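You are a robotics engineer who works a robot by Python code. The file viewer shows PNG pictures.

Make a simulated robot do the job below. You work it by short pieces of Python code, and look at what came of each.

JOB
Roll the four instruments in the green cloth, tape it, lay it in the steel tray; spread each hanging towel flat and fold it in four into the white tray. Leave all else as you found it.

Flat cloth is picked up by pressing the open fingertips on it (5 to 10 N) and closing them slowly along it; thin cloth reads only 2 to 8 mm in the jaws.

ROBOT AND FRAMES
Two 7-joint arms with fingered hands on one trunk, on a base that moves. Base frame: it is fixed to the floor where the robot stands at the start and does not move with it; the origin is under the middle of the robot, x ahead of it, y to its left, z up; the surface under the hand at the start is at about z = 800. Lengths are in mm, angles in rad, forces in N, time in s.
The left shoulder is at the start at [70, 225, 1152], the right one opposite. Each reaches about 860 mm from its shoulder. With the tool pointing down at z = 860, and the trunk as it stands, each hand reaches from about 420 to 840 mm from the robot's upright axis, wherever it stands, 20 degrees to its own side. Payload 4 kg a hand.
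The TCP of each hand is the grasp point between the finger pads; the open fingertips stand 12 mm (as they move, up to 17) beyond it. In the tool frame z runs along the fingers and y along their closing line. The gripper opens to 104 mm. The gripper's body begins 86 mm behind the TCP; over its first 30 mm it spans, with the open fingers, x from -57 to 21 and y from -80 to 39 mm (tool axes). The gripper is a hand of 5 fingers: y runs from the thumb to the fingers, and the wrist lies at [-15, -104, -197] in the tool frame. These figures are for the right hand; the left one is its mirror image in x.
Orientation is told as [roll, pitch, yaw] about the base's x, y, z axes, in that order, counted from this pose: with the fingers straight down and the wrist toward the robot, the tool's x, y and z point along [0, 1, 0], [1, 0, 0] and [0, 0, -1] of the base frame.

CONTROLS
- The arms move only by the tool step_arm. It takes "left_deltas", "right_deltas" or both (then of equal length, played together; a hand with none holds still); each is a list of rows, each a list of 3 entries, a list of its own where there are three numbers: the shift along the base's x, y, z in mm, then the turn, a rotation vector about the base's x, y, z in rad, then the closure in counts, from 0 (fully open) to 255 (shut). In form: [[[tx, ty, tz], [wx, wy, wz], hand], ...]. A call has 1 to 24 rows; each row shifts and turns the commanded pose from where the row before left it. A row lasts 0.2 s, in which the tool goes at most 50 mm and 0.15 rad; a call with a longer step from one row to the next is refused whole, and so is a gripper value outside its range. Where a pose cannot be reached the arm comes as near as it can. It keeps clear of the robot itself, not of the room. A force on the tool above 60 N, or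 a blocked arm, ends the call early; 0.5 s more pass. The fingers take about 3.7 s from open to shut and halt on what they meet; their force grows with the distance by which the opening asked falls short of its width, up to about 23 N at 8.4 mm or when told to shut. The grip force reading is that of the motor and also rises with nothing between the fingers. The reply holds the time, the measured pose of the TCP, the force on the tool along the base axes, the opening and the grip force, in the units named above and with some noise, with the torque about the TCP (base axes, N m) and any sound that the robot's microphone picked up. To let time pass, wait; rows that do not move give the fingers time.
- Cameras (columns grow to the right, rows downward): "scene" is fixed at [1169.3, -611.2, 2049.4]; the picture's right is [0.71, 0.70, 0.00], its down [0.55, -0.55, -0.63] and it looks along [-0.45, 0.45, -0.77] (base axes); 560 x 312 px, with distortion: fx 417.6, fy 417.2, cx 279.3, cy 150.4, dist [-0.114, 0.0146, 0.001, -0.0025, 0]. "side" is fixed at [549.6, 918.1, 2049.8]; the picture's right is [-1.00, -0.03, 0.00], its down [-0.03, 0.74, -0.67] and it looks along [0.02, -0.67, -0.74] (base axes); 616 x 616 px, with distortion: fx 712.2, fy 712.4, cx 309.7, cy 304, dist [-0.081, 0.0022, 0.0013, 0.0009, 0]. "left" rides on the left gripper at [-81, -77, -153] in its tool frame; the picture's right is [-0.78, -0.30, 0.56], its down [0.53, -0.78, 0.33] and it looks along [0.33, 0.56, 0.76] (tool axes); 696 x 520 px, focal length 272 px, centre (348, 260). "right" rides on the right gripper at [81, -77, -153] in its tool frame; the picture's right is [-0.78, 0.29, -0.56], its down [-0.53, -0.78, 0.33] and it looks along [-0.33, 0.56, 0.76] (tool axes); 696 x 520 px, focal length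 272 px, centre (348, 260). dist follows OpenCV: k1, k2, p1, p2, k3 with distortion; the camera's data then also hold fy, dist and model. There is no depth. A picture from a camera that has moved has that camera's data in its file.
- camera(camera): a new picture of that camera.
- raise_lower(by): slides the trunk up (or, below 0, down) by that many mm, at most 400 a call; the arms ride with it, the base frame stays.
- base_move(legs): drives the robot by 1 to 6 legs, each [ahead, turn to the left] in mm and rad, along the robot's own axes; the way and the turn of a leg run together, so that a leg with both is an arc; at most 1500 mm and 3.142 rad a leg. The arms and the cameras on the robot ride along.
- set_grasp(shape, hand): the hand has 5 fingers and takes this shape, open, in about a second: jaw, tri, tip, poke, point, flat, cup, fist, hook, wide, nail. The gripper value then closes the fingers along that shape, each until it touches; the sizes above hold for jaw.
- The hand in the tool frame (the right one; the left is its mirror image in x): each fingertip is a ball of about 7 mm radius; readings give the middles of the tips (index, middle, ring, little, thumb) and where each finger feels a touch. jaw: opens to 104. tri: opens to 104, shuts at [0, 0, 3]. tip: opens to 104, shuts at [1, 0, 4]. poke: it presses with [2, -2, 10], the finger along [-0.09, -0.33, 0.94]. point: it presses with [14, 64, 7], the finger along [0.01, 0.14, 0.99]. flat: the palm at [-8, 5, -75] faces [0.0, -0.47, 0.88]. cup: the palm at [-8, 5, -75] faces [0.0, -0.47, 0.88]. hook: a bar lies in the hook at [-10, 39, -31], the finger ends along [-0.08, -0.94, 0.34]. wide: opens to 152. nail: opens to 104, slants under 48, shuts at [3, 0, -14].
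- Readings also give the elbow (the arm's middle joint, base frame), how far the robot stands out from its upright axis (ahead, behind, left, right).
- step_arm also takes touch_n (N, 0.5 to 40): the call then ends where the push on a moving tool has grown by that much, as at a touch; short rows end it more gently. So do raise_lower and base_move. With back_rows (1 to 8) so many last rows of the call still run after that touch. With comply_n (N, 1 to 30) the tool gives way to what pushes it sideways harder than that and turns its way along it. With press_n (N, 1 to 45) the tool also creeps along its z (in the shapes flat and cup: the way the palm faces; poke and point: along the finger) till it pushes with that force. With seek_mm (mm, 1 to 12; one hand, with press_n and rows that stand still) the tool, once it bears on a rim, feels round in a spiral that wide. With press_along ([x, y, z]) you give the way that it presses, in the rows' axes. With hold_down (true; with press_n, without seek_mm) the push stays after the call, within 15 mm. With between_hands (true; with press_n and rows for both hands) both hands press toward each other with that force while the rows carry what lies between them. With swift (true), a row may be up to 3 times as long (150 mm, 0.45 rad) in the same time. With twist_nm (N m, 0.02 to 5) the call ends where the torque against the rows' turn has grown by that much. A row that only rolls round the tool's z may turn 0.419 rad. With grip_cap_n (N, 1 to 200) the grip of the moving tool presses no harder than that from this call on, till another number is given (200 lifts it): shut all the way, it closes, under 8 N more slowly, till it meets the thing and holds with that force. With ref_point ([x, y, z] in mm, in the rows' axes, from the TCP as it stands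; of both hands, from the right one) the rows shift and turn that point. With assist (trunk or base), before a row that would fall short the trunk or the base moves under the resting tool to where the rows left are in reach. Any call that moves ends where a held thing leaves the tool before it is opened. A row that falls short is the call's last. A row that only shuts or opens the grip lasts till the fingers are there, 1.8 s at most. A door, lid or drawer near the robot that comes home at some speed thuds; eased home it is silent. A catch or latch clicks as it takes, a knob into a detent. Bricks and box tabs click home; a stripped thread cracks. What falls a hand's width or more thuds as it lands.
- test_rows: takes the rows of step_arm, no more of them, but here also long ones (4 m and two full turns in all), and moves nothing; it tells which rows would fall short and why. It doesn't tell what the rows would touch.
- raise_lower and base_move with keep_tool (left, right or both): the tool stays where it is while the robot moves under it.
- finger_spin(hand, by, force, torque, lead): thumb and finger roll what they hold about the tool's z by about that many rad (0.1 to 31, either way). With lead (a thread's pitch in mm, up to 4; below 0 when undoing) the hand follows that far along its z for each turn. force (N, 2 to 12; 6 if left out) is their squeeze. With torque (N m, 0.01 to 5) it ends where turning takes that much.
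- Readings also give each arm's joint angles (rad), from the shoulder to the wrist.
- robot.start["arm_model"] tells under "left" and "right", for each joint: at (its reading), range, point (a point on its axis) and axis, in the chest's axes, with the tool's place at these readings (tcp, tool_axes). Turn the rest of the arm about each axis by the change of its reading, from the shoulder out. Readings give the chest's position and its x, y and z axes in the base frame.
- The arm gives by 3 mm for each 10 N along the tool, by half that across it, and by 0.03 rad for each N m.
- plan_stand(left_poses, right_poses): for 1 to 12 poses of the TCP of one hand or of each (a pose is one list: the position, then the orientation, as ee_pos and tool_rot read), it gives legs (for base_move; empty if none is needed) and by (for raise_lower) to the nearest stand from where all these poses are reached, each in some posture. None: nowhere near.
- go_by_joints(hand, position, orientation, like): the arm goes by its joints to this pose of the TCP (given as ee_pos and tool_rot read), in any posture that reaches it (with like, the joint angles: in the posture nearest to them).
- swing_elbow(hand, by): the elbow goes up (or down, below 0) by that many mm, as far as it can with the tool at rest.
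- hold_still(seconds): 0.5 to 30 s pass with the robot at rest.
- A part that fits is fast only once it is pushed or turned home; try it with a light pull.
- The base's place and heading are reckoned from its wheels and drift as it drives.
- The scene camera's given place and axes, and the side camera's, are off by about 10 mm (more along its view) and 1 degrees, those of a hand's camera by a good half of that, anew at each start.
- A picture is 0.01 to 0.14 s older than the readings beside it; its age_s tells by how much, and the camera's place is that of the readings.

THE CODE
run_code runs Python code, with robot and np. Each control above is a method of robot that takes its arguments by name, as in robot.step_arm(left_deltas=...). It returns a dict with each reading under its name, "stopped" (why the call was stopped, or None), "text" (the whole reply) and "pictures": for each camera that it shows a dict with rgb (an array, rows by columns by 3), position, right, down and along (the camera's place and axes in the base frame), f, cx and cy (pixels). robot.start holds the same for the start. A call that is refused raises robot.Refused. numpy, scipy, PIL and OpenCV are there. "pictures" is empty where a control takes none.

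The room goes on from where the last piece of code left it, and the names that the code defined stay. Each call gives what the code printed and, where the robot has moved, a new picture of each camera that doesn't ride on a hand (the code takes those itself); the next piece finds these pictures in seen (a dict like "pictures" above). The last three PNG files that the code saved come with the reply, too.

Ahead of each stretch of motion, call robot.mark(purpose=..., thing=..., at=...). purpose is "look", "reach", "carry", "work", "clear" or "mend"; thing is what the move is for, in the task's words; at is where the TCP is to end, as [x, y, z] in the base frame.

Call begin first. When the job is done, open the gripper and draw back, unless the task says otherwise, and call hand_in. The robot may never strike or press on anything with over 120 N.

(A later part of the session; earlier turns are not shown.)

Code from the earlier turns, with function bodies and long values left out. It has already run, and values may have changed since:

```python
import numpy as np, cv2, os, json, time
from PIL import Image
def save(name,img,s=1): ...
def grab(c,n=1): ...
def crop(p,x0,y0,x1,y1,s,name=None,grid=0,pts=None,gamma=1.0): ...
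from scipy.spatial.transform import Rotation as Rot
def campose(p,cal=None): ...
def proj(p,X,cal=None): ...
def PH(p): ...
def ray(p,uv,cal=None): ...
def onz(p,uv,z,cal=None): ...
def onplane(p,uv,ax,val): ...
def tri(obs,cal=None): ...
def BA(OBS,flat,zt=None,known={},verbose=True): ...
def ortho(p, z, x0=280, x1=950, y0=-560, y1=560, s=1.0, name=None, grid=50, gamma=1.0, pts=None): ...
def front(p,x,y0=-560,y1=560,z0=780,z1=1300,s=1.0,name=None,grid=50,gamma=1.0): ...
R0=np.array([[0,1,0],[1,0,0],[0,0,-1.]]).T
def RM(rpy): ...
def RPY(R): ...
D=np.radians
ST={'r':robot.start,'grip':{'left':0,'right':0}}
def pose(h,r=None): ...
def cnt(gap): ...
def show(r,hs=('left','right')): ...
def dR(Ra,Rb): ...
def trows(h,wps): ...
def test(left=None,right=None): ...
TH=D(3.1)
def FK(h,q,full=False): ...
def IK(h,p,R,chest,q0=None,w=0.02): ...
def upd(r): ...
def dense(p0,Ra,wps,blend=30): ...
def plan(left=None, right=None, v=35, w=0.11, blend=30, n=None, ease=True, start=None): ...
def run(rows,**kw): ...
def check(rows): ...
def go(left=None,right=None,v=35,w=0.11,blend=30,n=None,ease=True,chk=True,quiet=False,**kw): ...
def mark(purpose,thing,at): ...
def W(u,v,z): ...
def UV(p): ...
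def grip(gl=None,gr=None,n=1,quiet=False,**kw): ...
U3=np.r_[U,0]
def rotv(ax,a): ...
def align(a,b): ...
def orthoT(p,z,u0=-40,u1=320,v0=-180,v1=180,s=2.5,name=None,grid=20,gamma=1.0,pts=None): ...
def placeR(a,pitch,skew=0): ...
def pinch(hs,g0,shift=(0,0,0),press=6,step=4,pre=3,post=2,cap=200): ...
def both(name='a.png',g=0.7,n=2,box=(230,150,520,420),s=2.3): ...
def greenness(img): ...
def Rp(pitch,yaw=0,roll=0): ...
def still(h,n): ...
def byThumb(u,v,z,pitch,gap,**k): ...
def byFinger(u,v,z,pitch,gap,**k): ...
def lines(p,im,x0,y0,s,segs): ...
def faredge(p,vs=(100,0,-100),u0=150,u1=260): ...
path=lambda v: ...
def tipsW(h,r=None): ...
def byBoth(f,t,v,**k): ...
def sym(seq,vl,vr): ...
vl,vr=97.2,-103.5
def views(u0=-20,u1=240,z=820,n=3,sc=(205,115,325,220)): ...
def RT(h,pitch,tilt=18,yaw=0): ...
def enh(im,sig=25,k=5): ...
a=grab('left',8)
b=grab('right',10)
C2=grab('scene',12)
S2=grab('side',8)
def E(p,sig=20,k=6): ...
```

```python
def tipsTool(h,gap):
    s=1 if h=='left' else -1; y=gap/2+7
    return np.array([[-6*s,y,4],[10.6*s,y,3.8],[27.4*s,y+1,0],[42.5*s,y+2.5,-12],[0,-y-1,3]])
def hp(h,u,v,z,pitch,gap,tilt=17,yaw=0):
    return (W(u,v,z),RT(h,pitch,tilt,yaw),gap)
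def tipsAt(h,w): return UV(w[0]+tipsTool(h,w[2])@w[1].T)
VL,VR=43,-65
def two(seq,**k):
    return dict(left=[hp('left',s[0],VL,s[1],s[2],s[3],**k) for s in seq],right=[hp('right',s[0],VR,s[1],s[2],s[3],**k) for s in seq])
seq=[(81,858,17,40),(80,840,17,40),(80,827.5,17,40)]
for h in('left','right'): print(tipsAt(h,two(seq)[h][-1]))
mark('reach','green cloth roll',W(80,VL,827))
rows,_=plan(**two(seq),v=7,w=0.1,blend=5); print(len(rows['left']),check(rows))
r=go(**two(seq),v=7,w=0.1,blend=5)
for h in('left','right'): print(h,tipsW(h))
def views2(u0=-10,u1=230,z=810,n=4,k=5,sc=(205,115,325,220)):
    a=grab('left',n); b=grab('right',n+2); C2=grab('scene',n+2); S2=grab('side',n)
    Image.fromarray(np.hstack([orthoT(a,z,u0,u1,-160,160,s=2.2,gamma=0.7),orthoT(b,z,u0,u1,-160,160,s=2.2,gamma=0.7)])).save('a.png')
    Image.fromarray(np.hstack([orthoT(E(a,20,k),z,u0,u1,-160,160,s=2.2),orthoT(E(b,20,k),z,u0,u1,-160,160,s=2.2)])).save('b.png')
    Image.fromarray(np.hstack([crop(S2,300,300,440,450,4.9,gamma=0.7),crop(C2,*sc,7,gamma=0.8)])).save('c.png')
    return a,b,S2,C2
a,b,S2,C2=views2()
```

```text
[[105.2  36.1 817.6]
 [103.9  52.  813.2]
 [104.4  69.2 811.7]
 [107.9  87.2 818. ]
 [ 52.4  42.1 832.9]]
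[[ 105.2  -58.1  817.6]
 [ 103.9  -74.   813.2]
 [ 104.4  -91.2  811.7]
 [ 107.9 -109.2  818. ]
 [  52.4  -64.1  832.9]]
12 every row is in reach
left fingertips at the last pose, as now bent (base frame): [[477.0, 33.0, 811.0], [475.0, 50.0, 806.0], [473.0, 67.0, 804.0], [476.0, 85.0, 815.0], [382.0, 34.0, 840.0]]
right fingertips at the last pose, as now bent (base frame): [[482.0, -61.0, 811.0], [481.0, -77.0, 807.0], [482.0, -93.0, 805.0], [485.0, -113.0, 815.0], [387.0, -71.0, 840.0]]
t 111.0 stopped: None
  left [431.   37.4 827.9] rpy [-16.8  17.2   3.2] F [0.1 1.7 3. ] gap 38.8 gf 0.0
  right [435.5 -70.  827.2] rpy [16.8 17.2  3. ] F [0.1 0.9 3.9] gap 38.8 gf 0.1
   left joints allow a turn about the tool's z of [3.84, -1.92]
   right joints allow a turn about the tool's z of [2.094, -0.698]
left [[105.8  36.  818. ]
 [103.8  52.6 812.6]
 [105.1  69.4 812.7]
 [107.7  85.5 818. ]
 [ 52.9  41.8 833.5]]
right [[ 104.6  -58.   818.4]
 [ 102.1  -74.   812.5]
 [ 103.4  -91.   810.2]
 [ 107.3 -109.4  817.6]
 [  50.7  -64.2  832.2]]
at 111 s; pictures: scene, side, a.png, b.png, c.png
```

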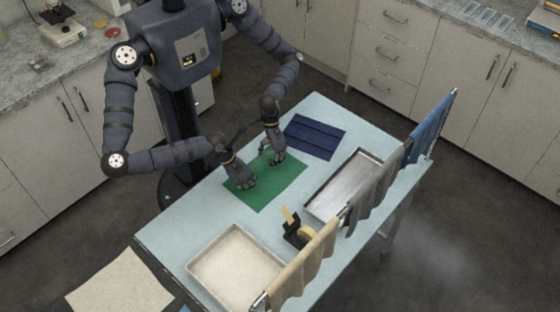

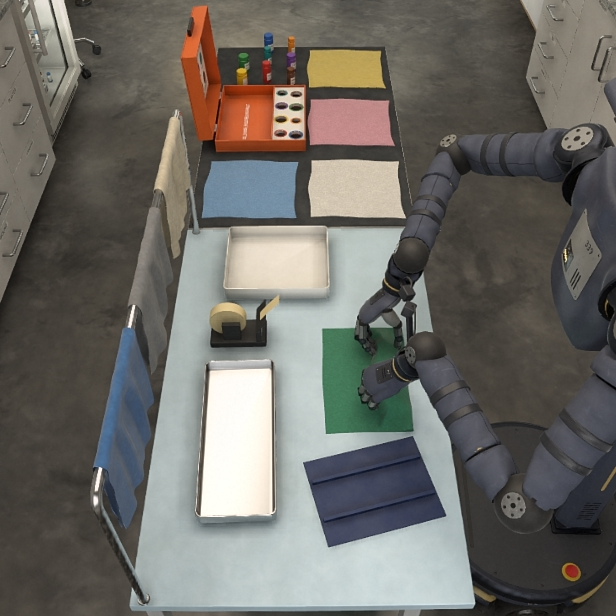

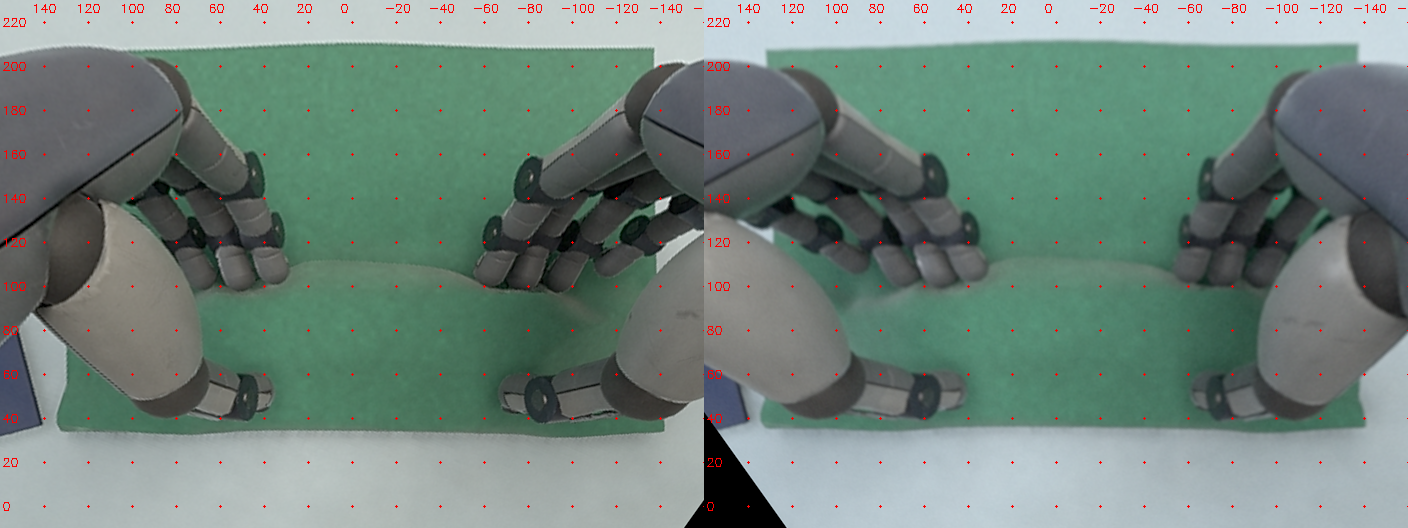

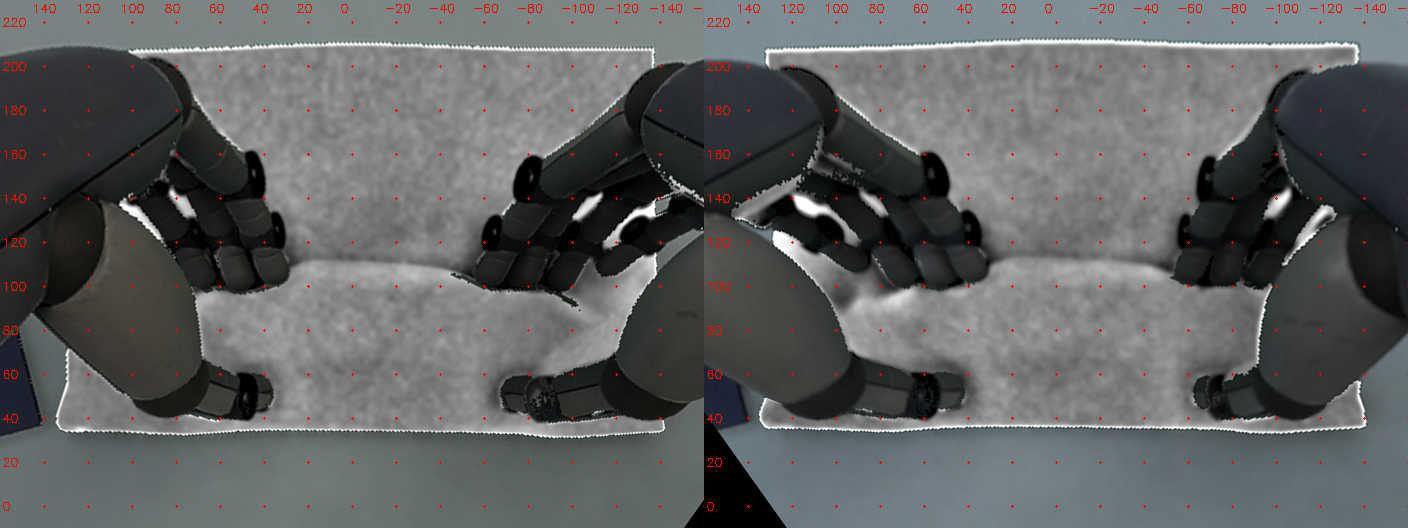

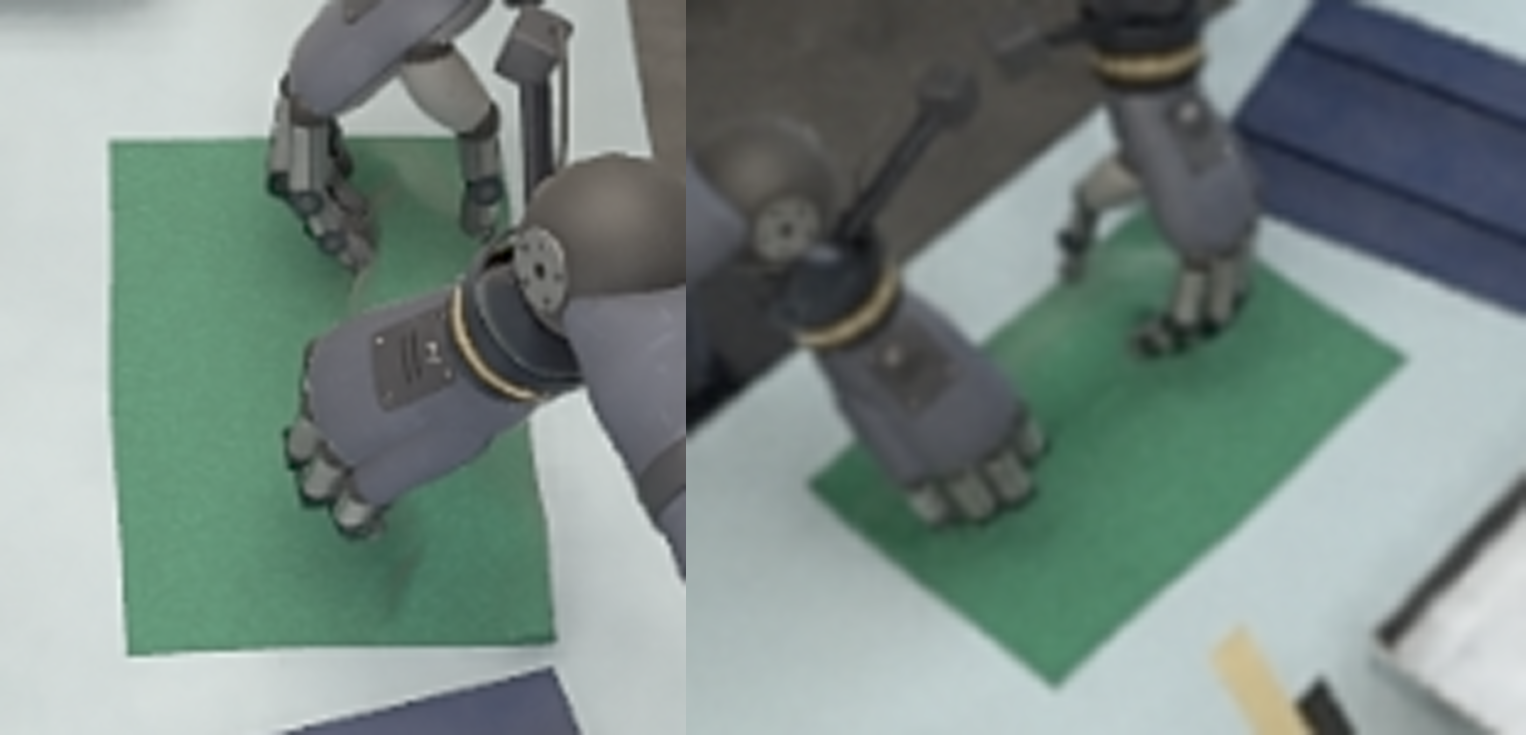

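```python
mark('work','green cloth roll',W(80,VL,826))
r=go(**two([(79,826.3,13.5,30),(79,826.3,13.5,0)]),n=4,ease=False,blend=0,grip_cap_n=8)
r=grip(0,0,n=1)
for h in('left','right'): print(h,tipsW(h))
a,b,S2,C2=views2()
```

```text
t 112.3 stopped: None
  left [429.7  37.7 827.3] rpy [-17.3  13.7   3.1] F [0.3 1.6 2.8] gap 12.8 gf 0.1
  right [435.6 -69.6 827.6] rpy [17.2 13.5  3.2] F [0.6 1.3 2.3] gap 18.6 gf 0.0
   left_touch [None, None, None, None, [0.9, -14.2, 9.1]]
   left joints allow a turn about the tool's z of [4.014, -1.745]
   right joints allow a turn about the tool's z of [1.92, -0.698]
t 113.3 stopped: None
  left [431.7  37.9 830.5] rpy [-17.4  13.5   3.1] F [1.8 1.3 9.3] gap 0.6 gf 5.5
  right [436.7 -69.4 829.9] rpy [17.2 13.4  3.1] F [2.3 0.9 6.4] gap 10.4 gf 6.2
   left_mean force [1.27, 1.2, 6.67]
   left_touch [[-5.1, -4.3, 7.4], None, None, None, [3.6, -16.0, 12.2]]
   right_mean force [1.63, 1.04, 4.02]
   right_touch [[5.2, -2.7, 7.5], None, None, None, [-4.6, -16.0, 11.3]]
   left joints allow a turn about the tool's z of [4.014, -1.745]
   right joints allow a turn about the tool's z of [1.92, -0.698]
left [[ 80.8  35.9 828.2]
 [ 83.9  52.8 823.1]
 [ 77.9  69.  821.5]
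 [ 81.6  87.  828.8]
 [ 65.7  41.8 831.8]]
right [[  82.9  -57.8  827.5]
 [  93.4  -74.3  820.6]
 [  83.2  -90.6  821.6]
 [  86.9 -107.9  826.2]
 [  66.2  -62.5  832. ]]
at 123 s; pictures: scene, side, a.png, b.png, c.png
```

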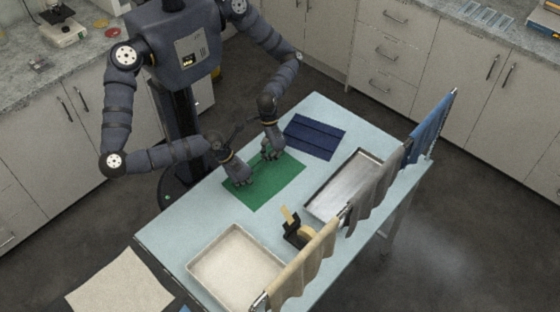

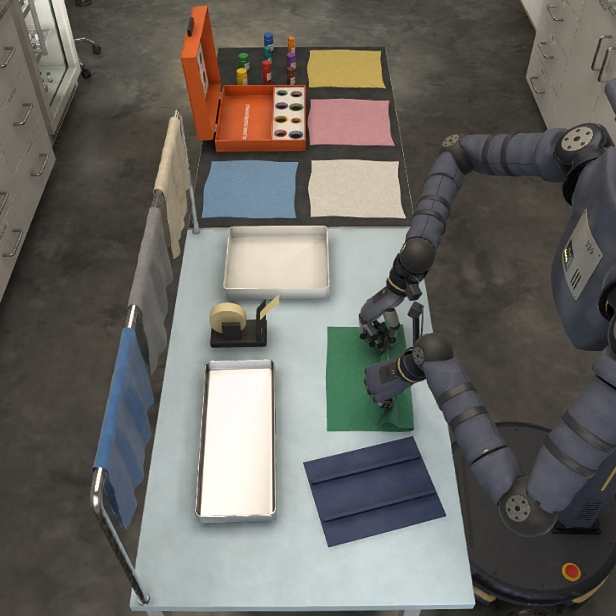

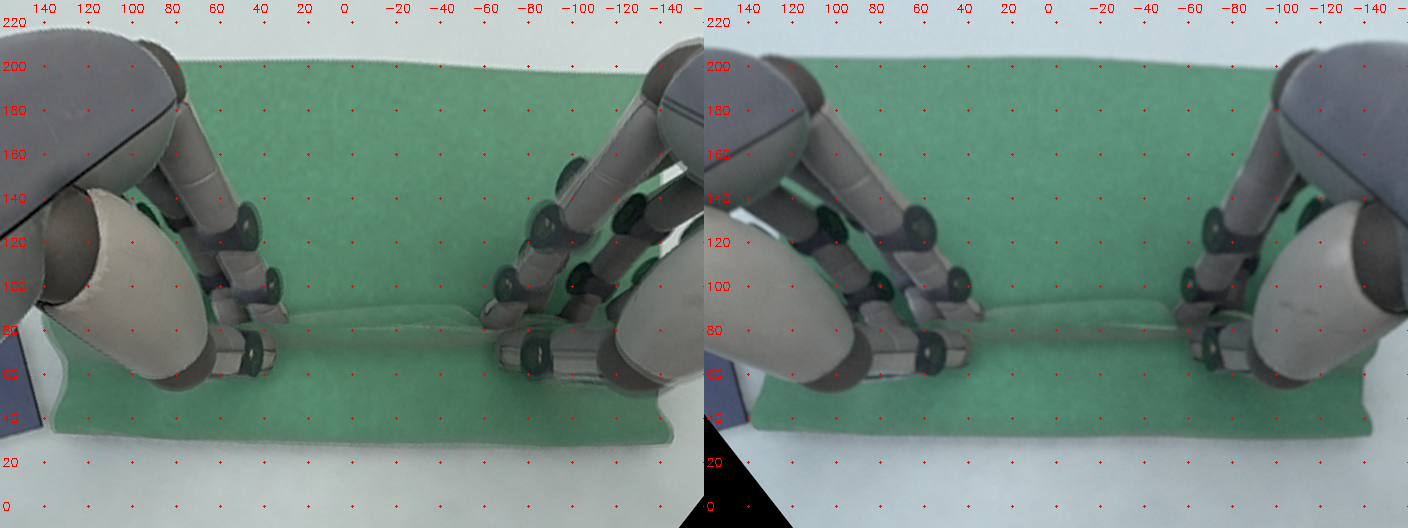

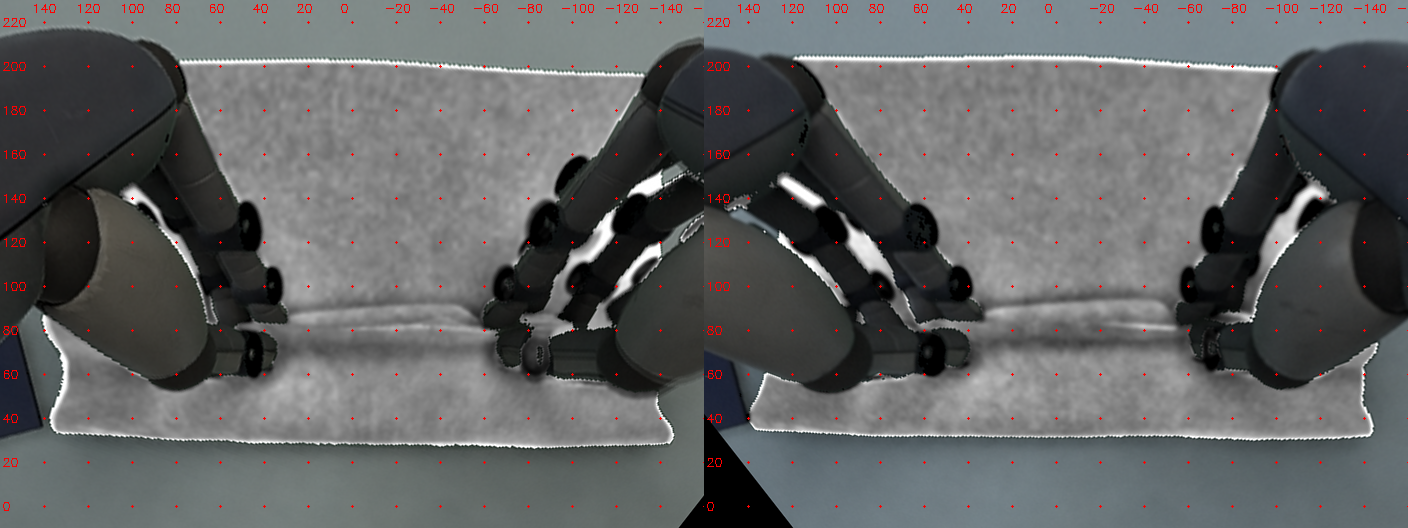

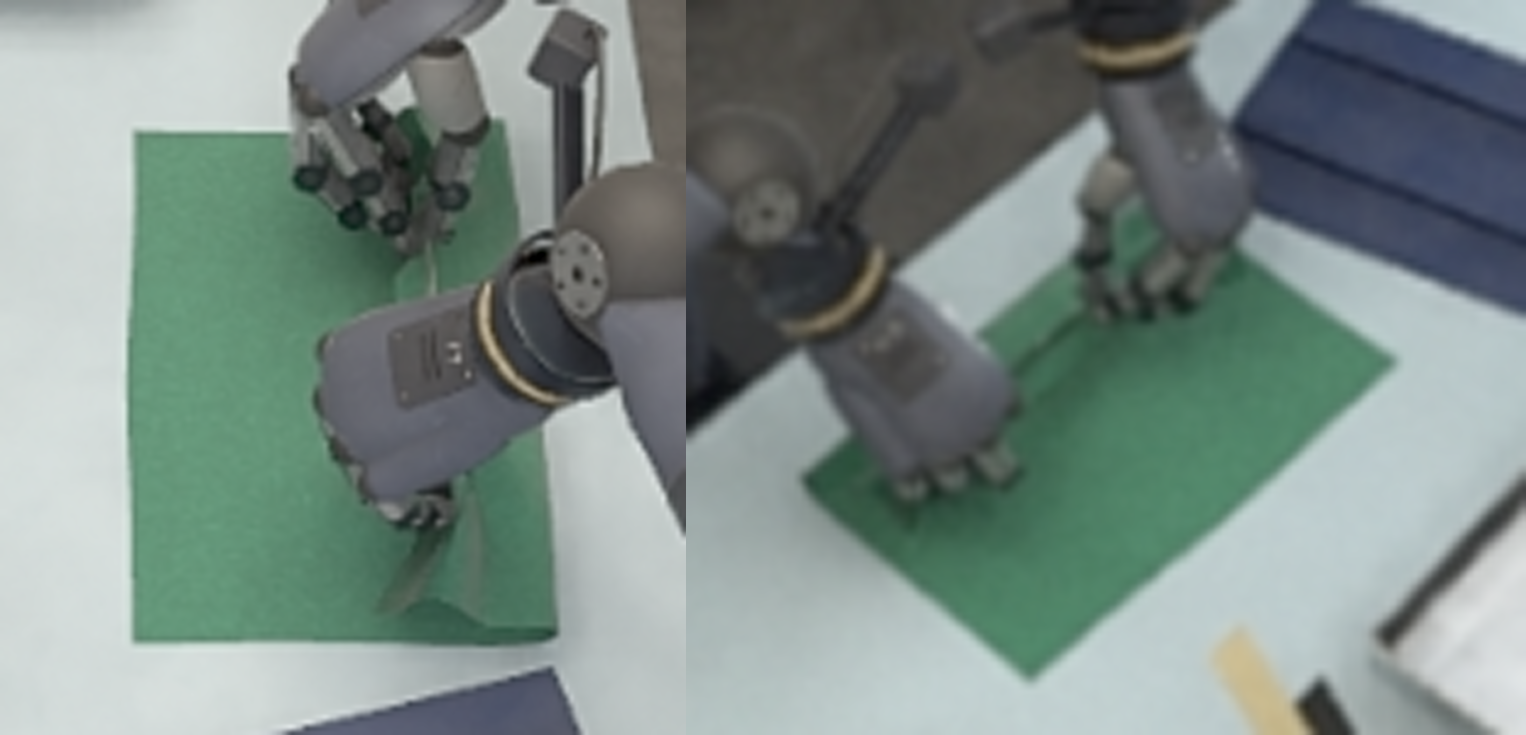

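```python
seq=[(74,837,13,26),(56,840,2,62),(53,832,-5,62),(53,818.8,-7,62)]
print(tipsAt('left',two(seq)['left'][-1]))
mark('mend','green cloth roll',W(53,VL,819))
r=go(**two(seq),v=4.5,w=0.05,blend=4,ease=False)
for h in('left','right'): print(h,tipsW(h))
a,b,S2,C2=views2(n=2)
```

```text
[[ 91.   36.1 821.4]
 [ 91.5  52.  816.7]
 [ 92.7  69.2 815.6]
 [ 93.3  87.2 822.8]
 [ 14.6  42.1 811.2]]
t 126.2 stopped: None
  left [401.9  36.7 816.9] rpy [-16.7  -6.6   3.1] F [-1.5  3.5  8.3] gap 61.2 gf 0.1
  right [408.6 -71.5 817.4] rpy [16.9 -7.1  3.2] F [ 2.1 -0.8  4. ] gap 60.4 gf 0.0
   left_touch [None, None, None, None, [4.9, -42.1, 11.8]]
   right_touch [None, None, None, None, [-5.8, -42.0, 11.4]]
   left joints allow a turn about the tool's z of [6.109, -1.222]
   right joints allow a turn about the tool's z of [1.745, -5.76]
left [[ 89.2  36.4 818.3]
 [ 89.6  52.8 814.2]
 [ 89.5  69.6 811.7]
 [ 91.7  87.2 821.4]
 [ 13.   42.5 808.9]]
right [[  90.   -57.6  820.3]
 [  90.   -73.9  814.5]
 [  91.2  -92.1  813.8]
 [  93.1 -109.9  822.1]
 [  14.1  -65.   810. ]]
at 126 s; pictures: scene, side, a.png, b.png, c.png
```

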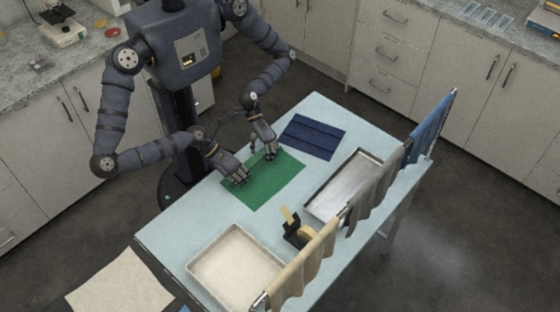

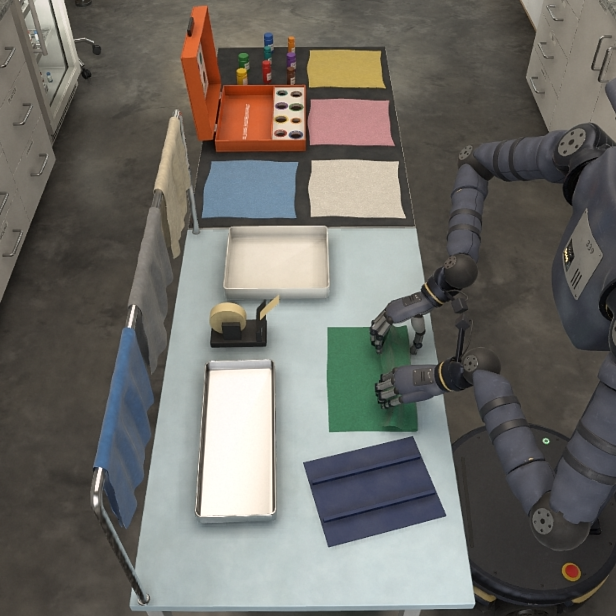

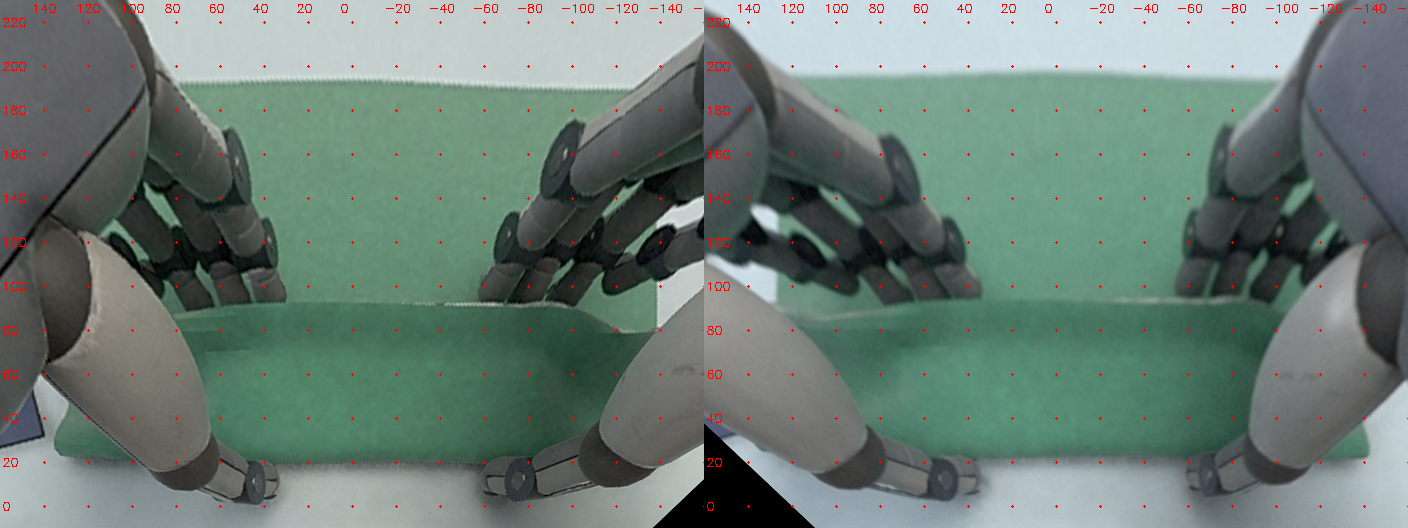

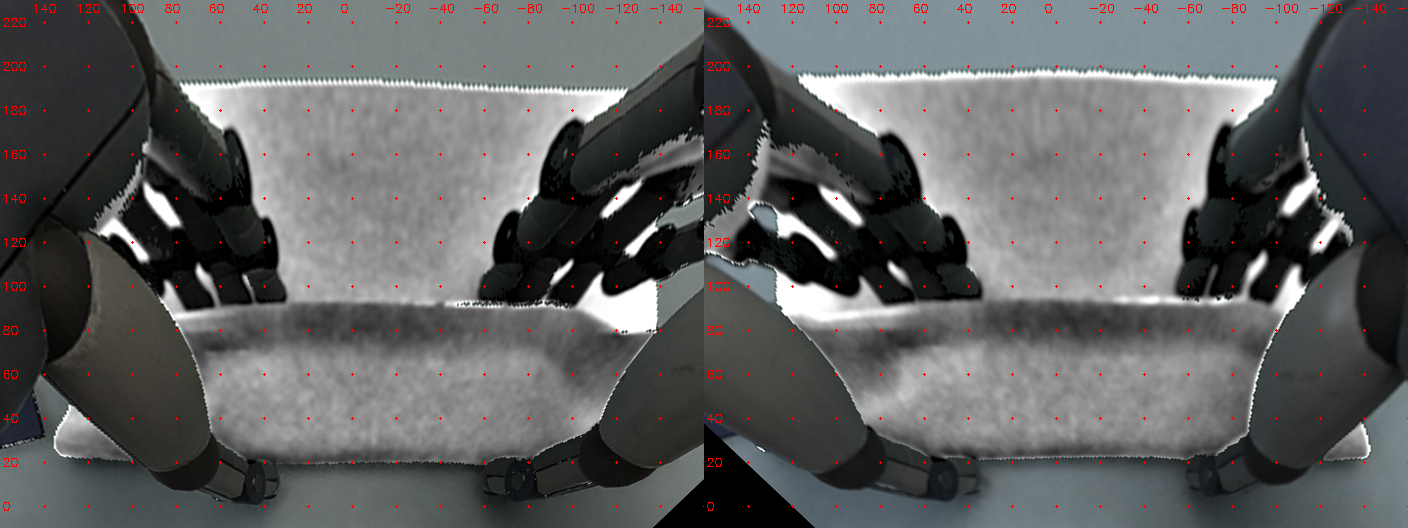

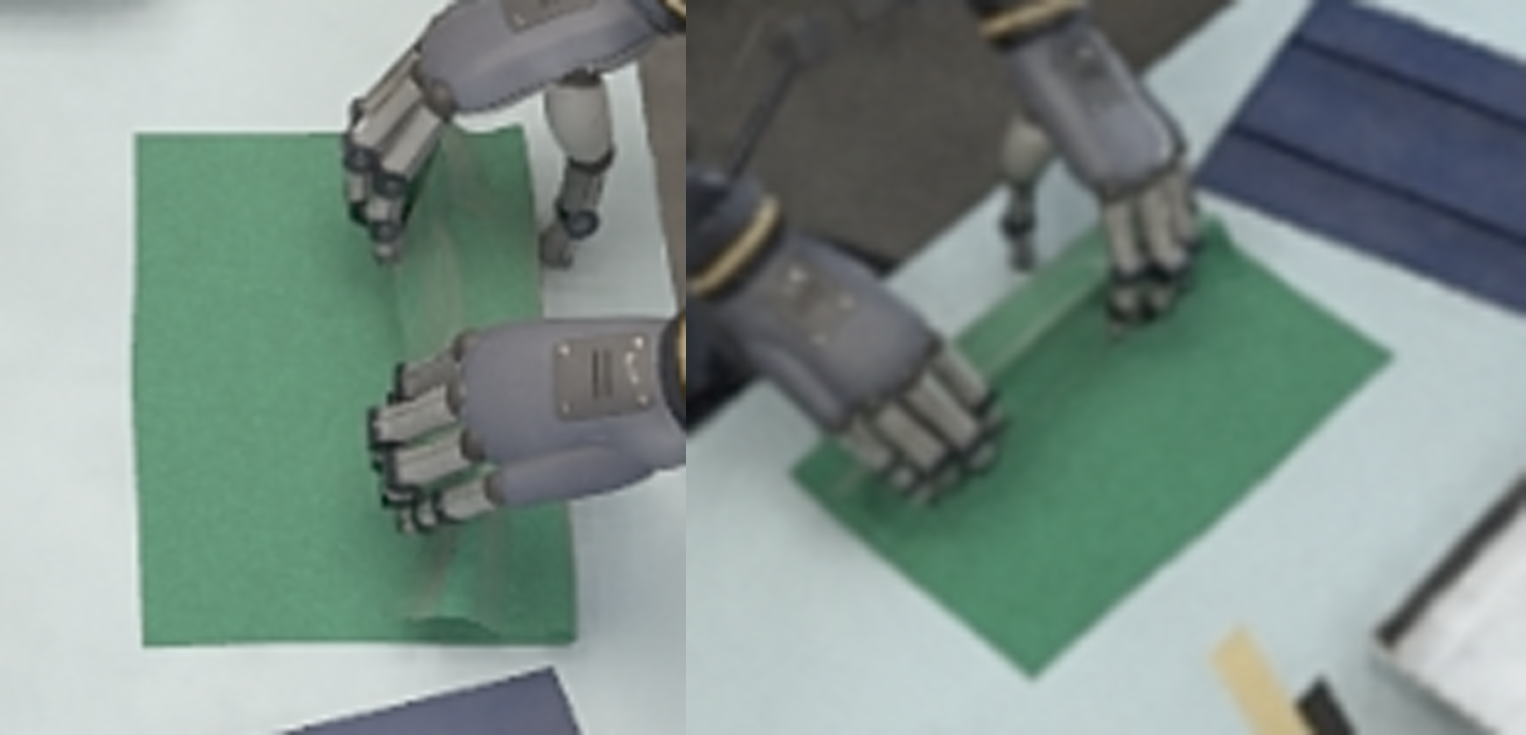

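```python
mark('work','green cloth roll',W(55,VL,818))
rows={h:[[(U3*0.6+[0,0,0.2]).tolist(),[0,0,0],cnt(g)] for g in (57,52,47,42,37)]+[[[0,0,0],[0,0,0],cnt(37)]] for h in('left','right')}
r=run(rows,grip_cap_n=8); show(r)
for h in('left','right'): print(h,tipsW(h))
a,b,S2,C2=views2(n=2)
```

```text
t 128.3 stopped: stopped in row 4 (right hand): the held thing left the tool; the commanded pose is now the measured one
  left [404.4  36.2 817. ] rpy [-16.7  -6.6   3.2] F [-0.2  1.   2.6] gap 43.2 gf 0.0
  right [411.4 -72.3 816.8] rpy [16.8 -7.1  3.2] F [0.3 0.7 0.7] gap 41.8 gf 0.1
   left_touch [None, None, None, None, [4.7, -34.2, 12.0]]
   right_touch [None, None, None, None, [-5.1, -31.2, 11.5]]
   left joints allow a turn about the tool's z of [6.109, -1.222]
   right joints allow a turn about the tool's z of [1.745, -5.76]
   stopped in row 4 (right hand) the held thing left the tool; the commanded pose is now the measured one
left [[ 81.6  35.9 818.3]
 [ 81.9  52.2 813.2]
 [ 82.7  69.9 812.1]
 [ 82.8  86.3 819.4]
 [ 21.3  41.8 810. ]]
right [[  83.1  -58.6  817.7]
 [  83.1  -75.1  813.1]
 [  84.8  -92.4  812.9]
 [  84.7 -110.4  819.8]
 [  25.5  -65.4  810.3]]
at 128 s; pictures: scene, side, a.png, b.png, c.png
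```

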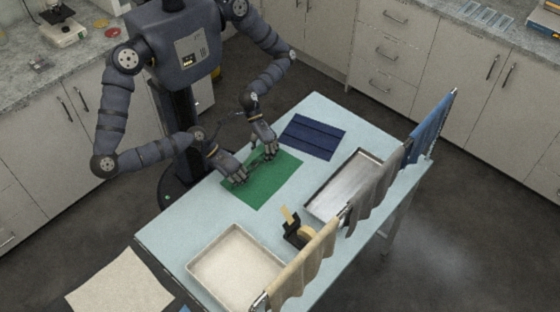

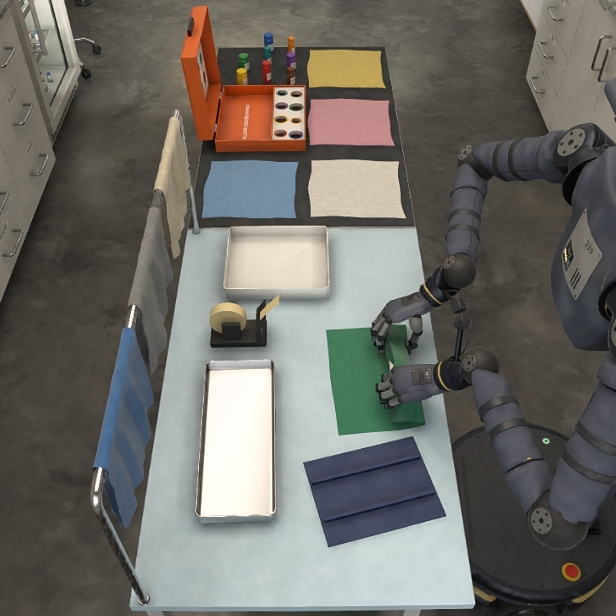

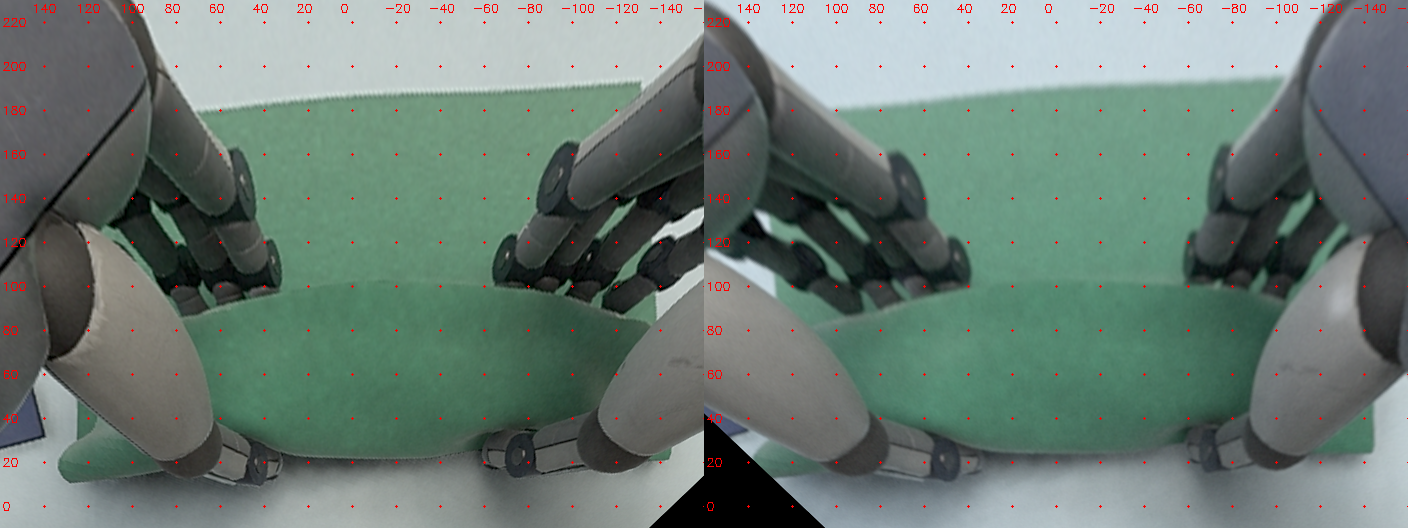

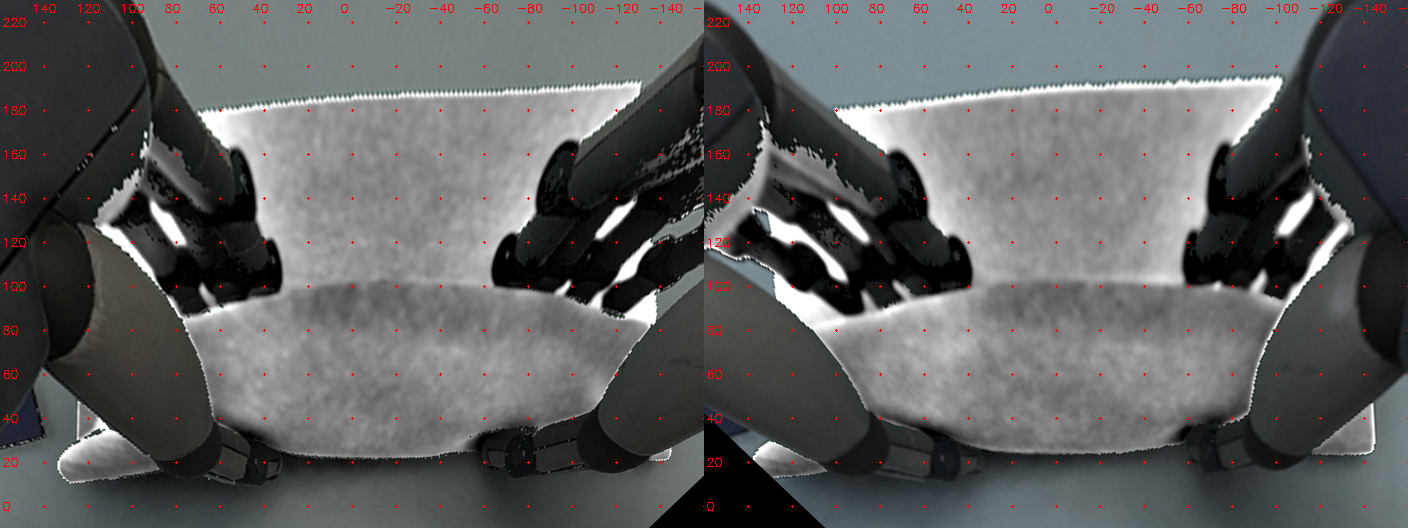

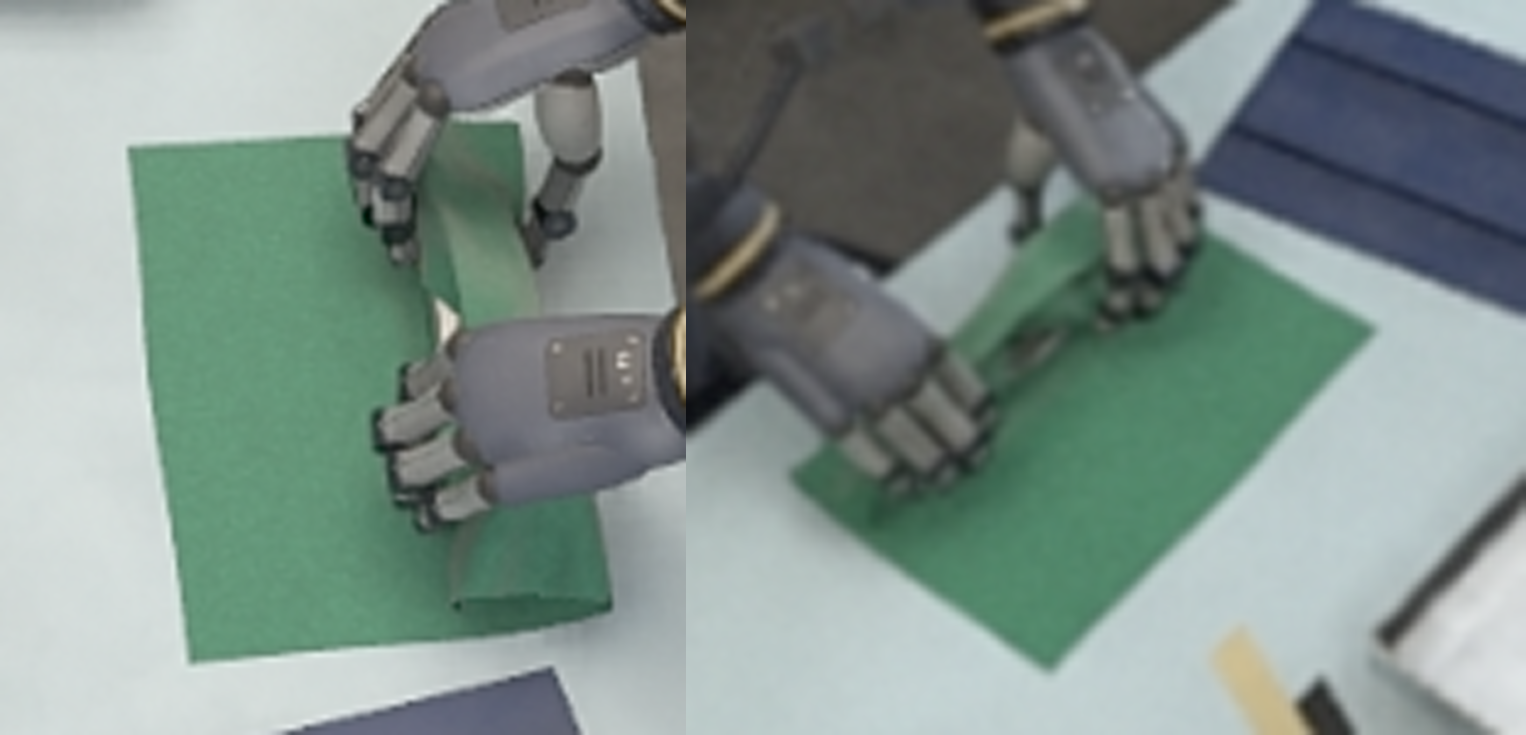

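```python
a=grab('left',5); b=grab('right',6); C2=grab('scene',14); S2=grab('side',10)
crop(S2,350,310,440,440,8,'a.png',10,gamma=0.7); crop(C2,215,130,300,200,13,'b.png',10,gamma=0.7)
Image.fromarray(np.hstack([crop(a,230,60,696,440,1.5,gamma=0.7),crop(b,0,60,466,440,1.5,gamma=0.7)])).save('c.png')
for p in (a,b): print(UV(campose(p)[0]))
```

```text
[-45.8   5.9 977.4]
[-41.9 -33.3 984.2]
at 128 s; pictures: a.png, b.png, c.png
```

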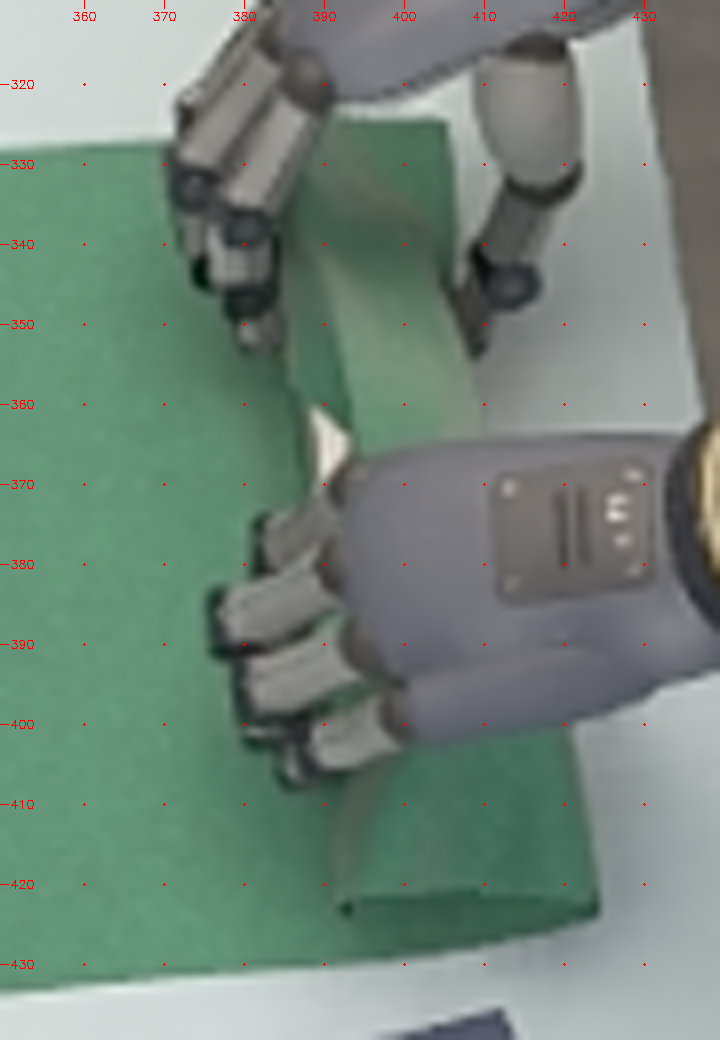

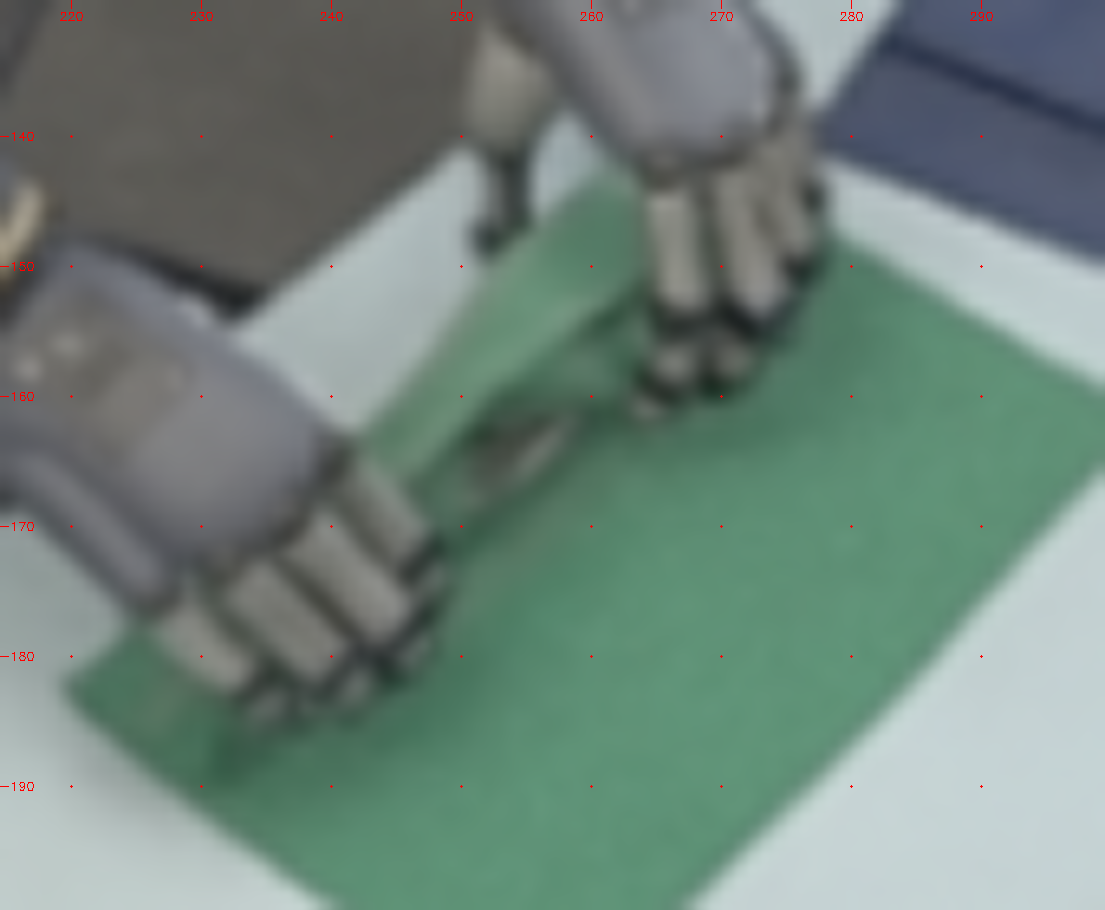

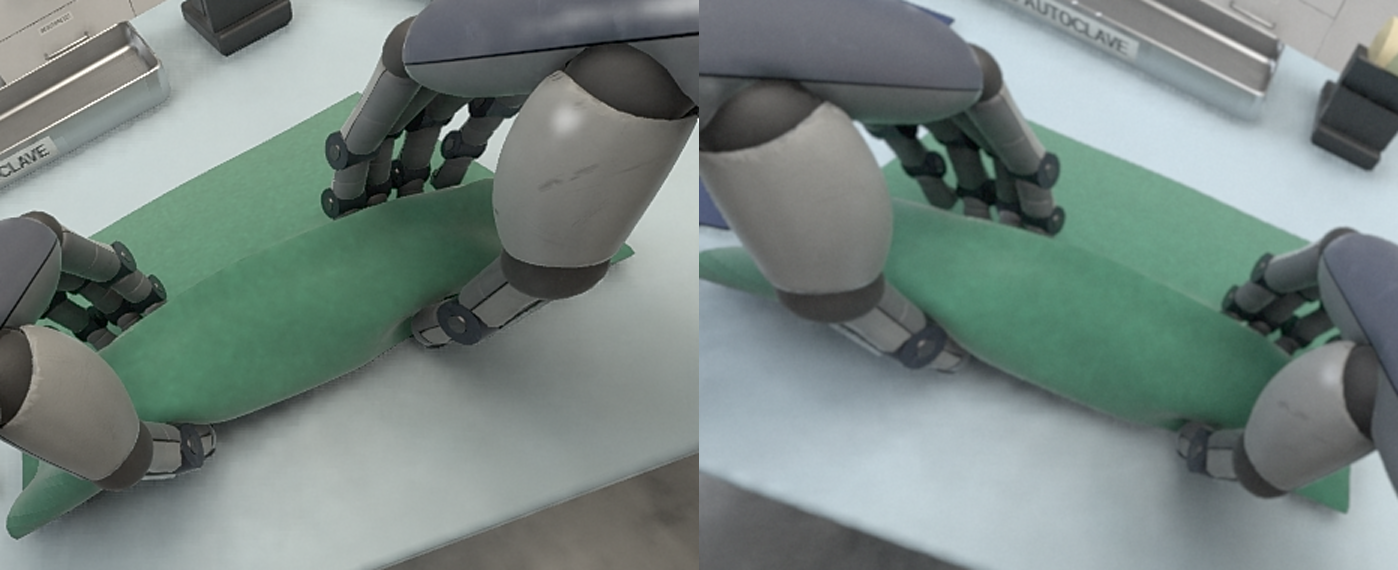

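```python
def runall(rows,**kw):
    # continue after a 'left the tool' stop
    import re
    rows={h:list(x) for h,x in rows.items()}
    while True:
        n=len(next(iter(rows.values())))
        part={h:x[:24] for h,x in rows.items()}; m=min(n,24)
        p0={h:pose(h) for h in rows}
        r=upd(robot.step_arm(**{h+'_deltas':x for h,x in part.items()},**kw))
        k=m
        if r['stopped']:
            print('  *',r['stopped'])
            if 'left the tool' not in r['stopped']: return r
            k=int(re.search(r'row (\d+)',r['stopped']).group(1))
        for h,x in rows.items(): ST['grip'][h]=x[k-1][2]
        if k>=n: return r
        for h,x in rows.items():
            rest=[list(y) for y in x[k:]]
            if r['stopped']:
                pt=p0[h][0]+np.sum([y[0] for y in x[:k+1]],0); R=p0[h][1]
                for y in x[:k+1]: R=Rot.from_rotvec(y[1]).as_matrix()@R
                p,Q=pose(h); d=pt-p; w=dR(Q,R); nw=np.linalg.norm(w); nd=np.linalg.norm(d)
                if nw>0.149: w*=0.149/nw
                if nd>49: d*=49/nd
                rest[0]=[d.tolist(),w.tolist(),rest[0][2]]
            rows[h]=rest
rows={h:[[(U3*1.0+[0,0,0.5]).tolist(),[0,0,0],cnt(g)] for g in (38,33,28,24)] for h in('left','right')}
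r=runall(rows,grip_cap_n=8); show(r)
for h in('left','right'): print(h,tipsW(h))
def views3(n=3,sb=(340,310,440,440),sc=(210,125,310,205)):
    a=grab('left',n); b=grab('right',n+1); C2=grab('scene',n+3); S2=grab('side',n+1)
    Image.fromarray(np.hstack([crop(a,230,60,696,460,1.5,gamma=0.7),crop(b,0,60,466,460,1.5,gamma=0.7)])).save('a.png')
    i1=crop(S2,*sb,720/(sb[3]-sb[1]),None,10,gamma=0.7); i2=crop(C2,*sc,720/(sc[3]-sc[1]),None,10,gamma=0.7); m=min(len(i1),len(i2))
    Image.fromarray(np.hstack([i1[:m],i2[:m]])).save('b.png')
    return a,b,S2,C2
a,b,S2,C2=views3()
```

```text
t 129.8 stopped: None
  left [408.3  36.8 817.8] rpy [-16.6  -6.6   3.2] F [-1.   2.2 -0.6] gap 30.8 gf 5.6
  right [415.7 -72.1 818.6] rpy [16.8 -7.1  3.2] F [-0.4  0.6 -0.7] gap 32.4 gf 7.9
   left_touch [[-7.2, 17.1, 4.3], [11.8, 16.0, 3.4], None, None, [0.3, -18.2, 2.9]]
   right_touch [None, None, None, None, [-0.3, -16.8, 4.4]]
   left joints allow a turn about the tool's z of [6.109, -1.222]
   right joints allow a turn about the tool's z of [1.745, -5.76]
left [[ 79.7  36.4 817.7]
 [ 80.8  52.7 812.8]
 [ 75.7  69.4 812.2]
 [ 76.7  87.4 818.7]
 [ 32.4  42.2 811.8]]
right [[  83.2  -59.   818.8]
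 [  84.7  -75.4  814.7]
 [  79.2  -92.7  813.8]
 [  78.9 -109.   820.7]
 [  35.4  -65.8  813.2]]
at 130 s; pictures: scene, side, a.png, b.png
```

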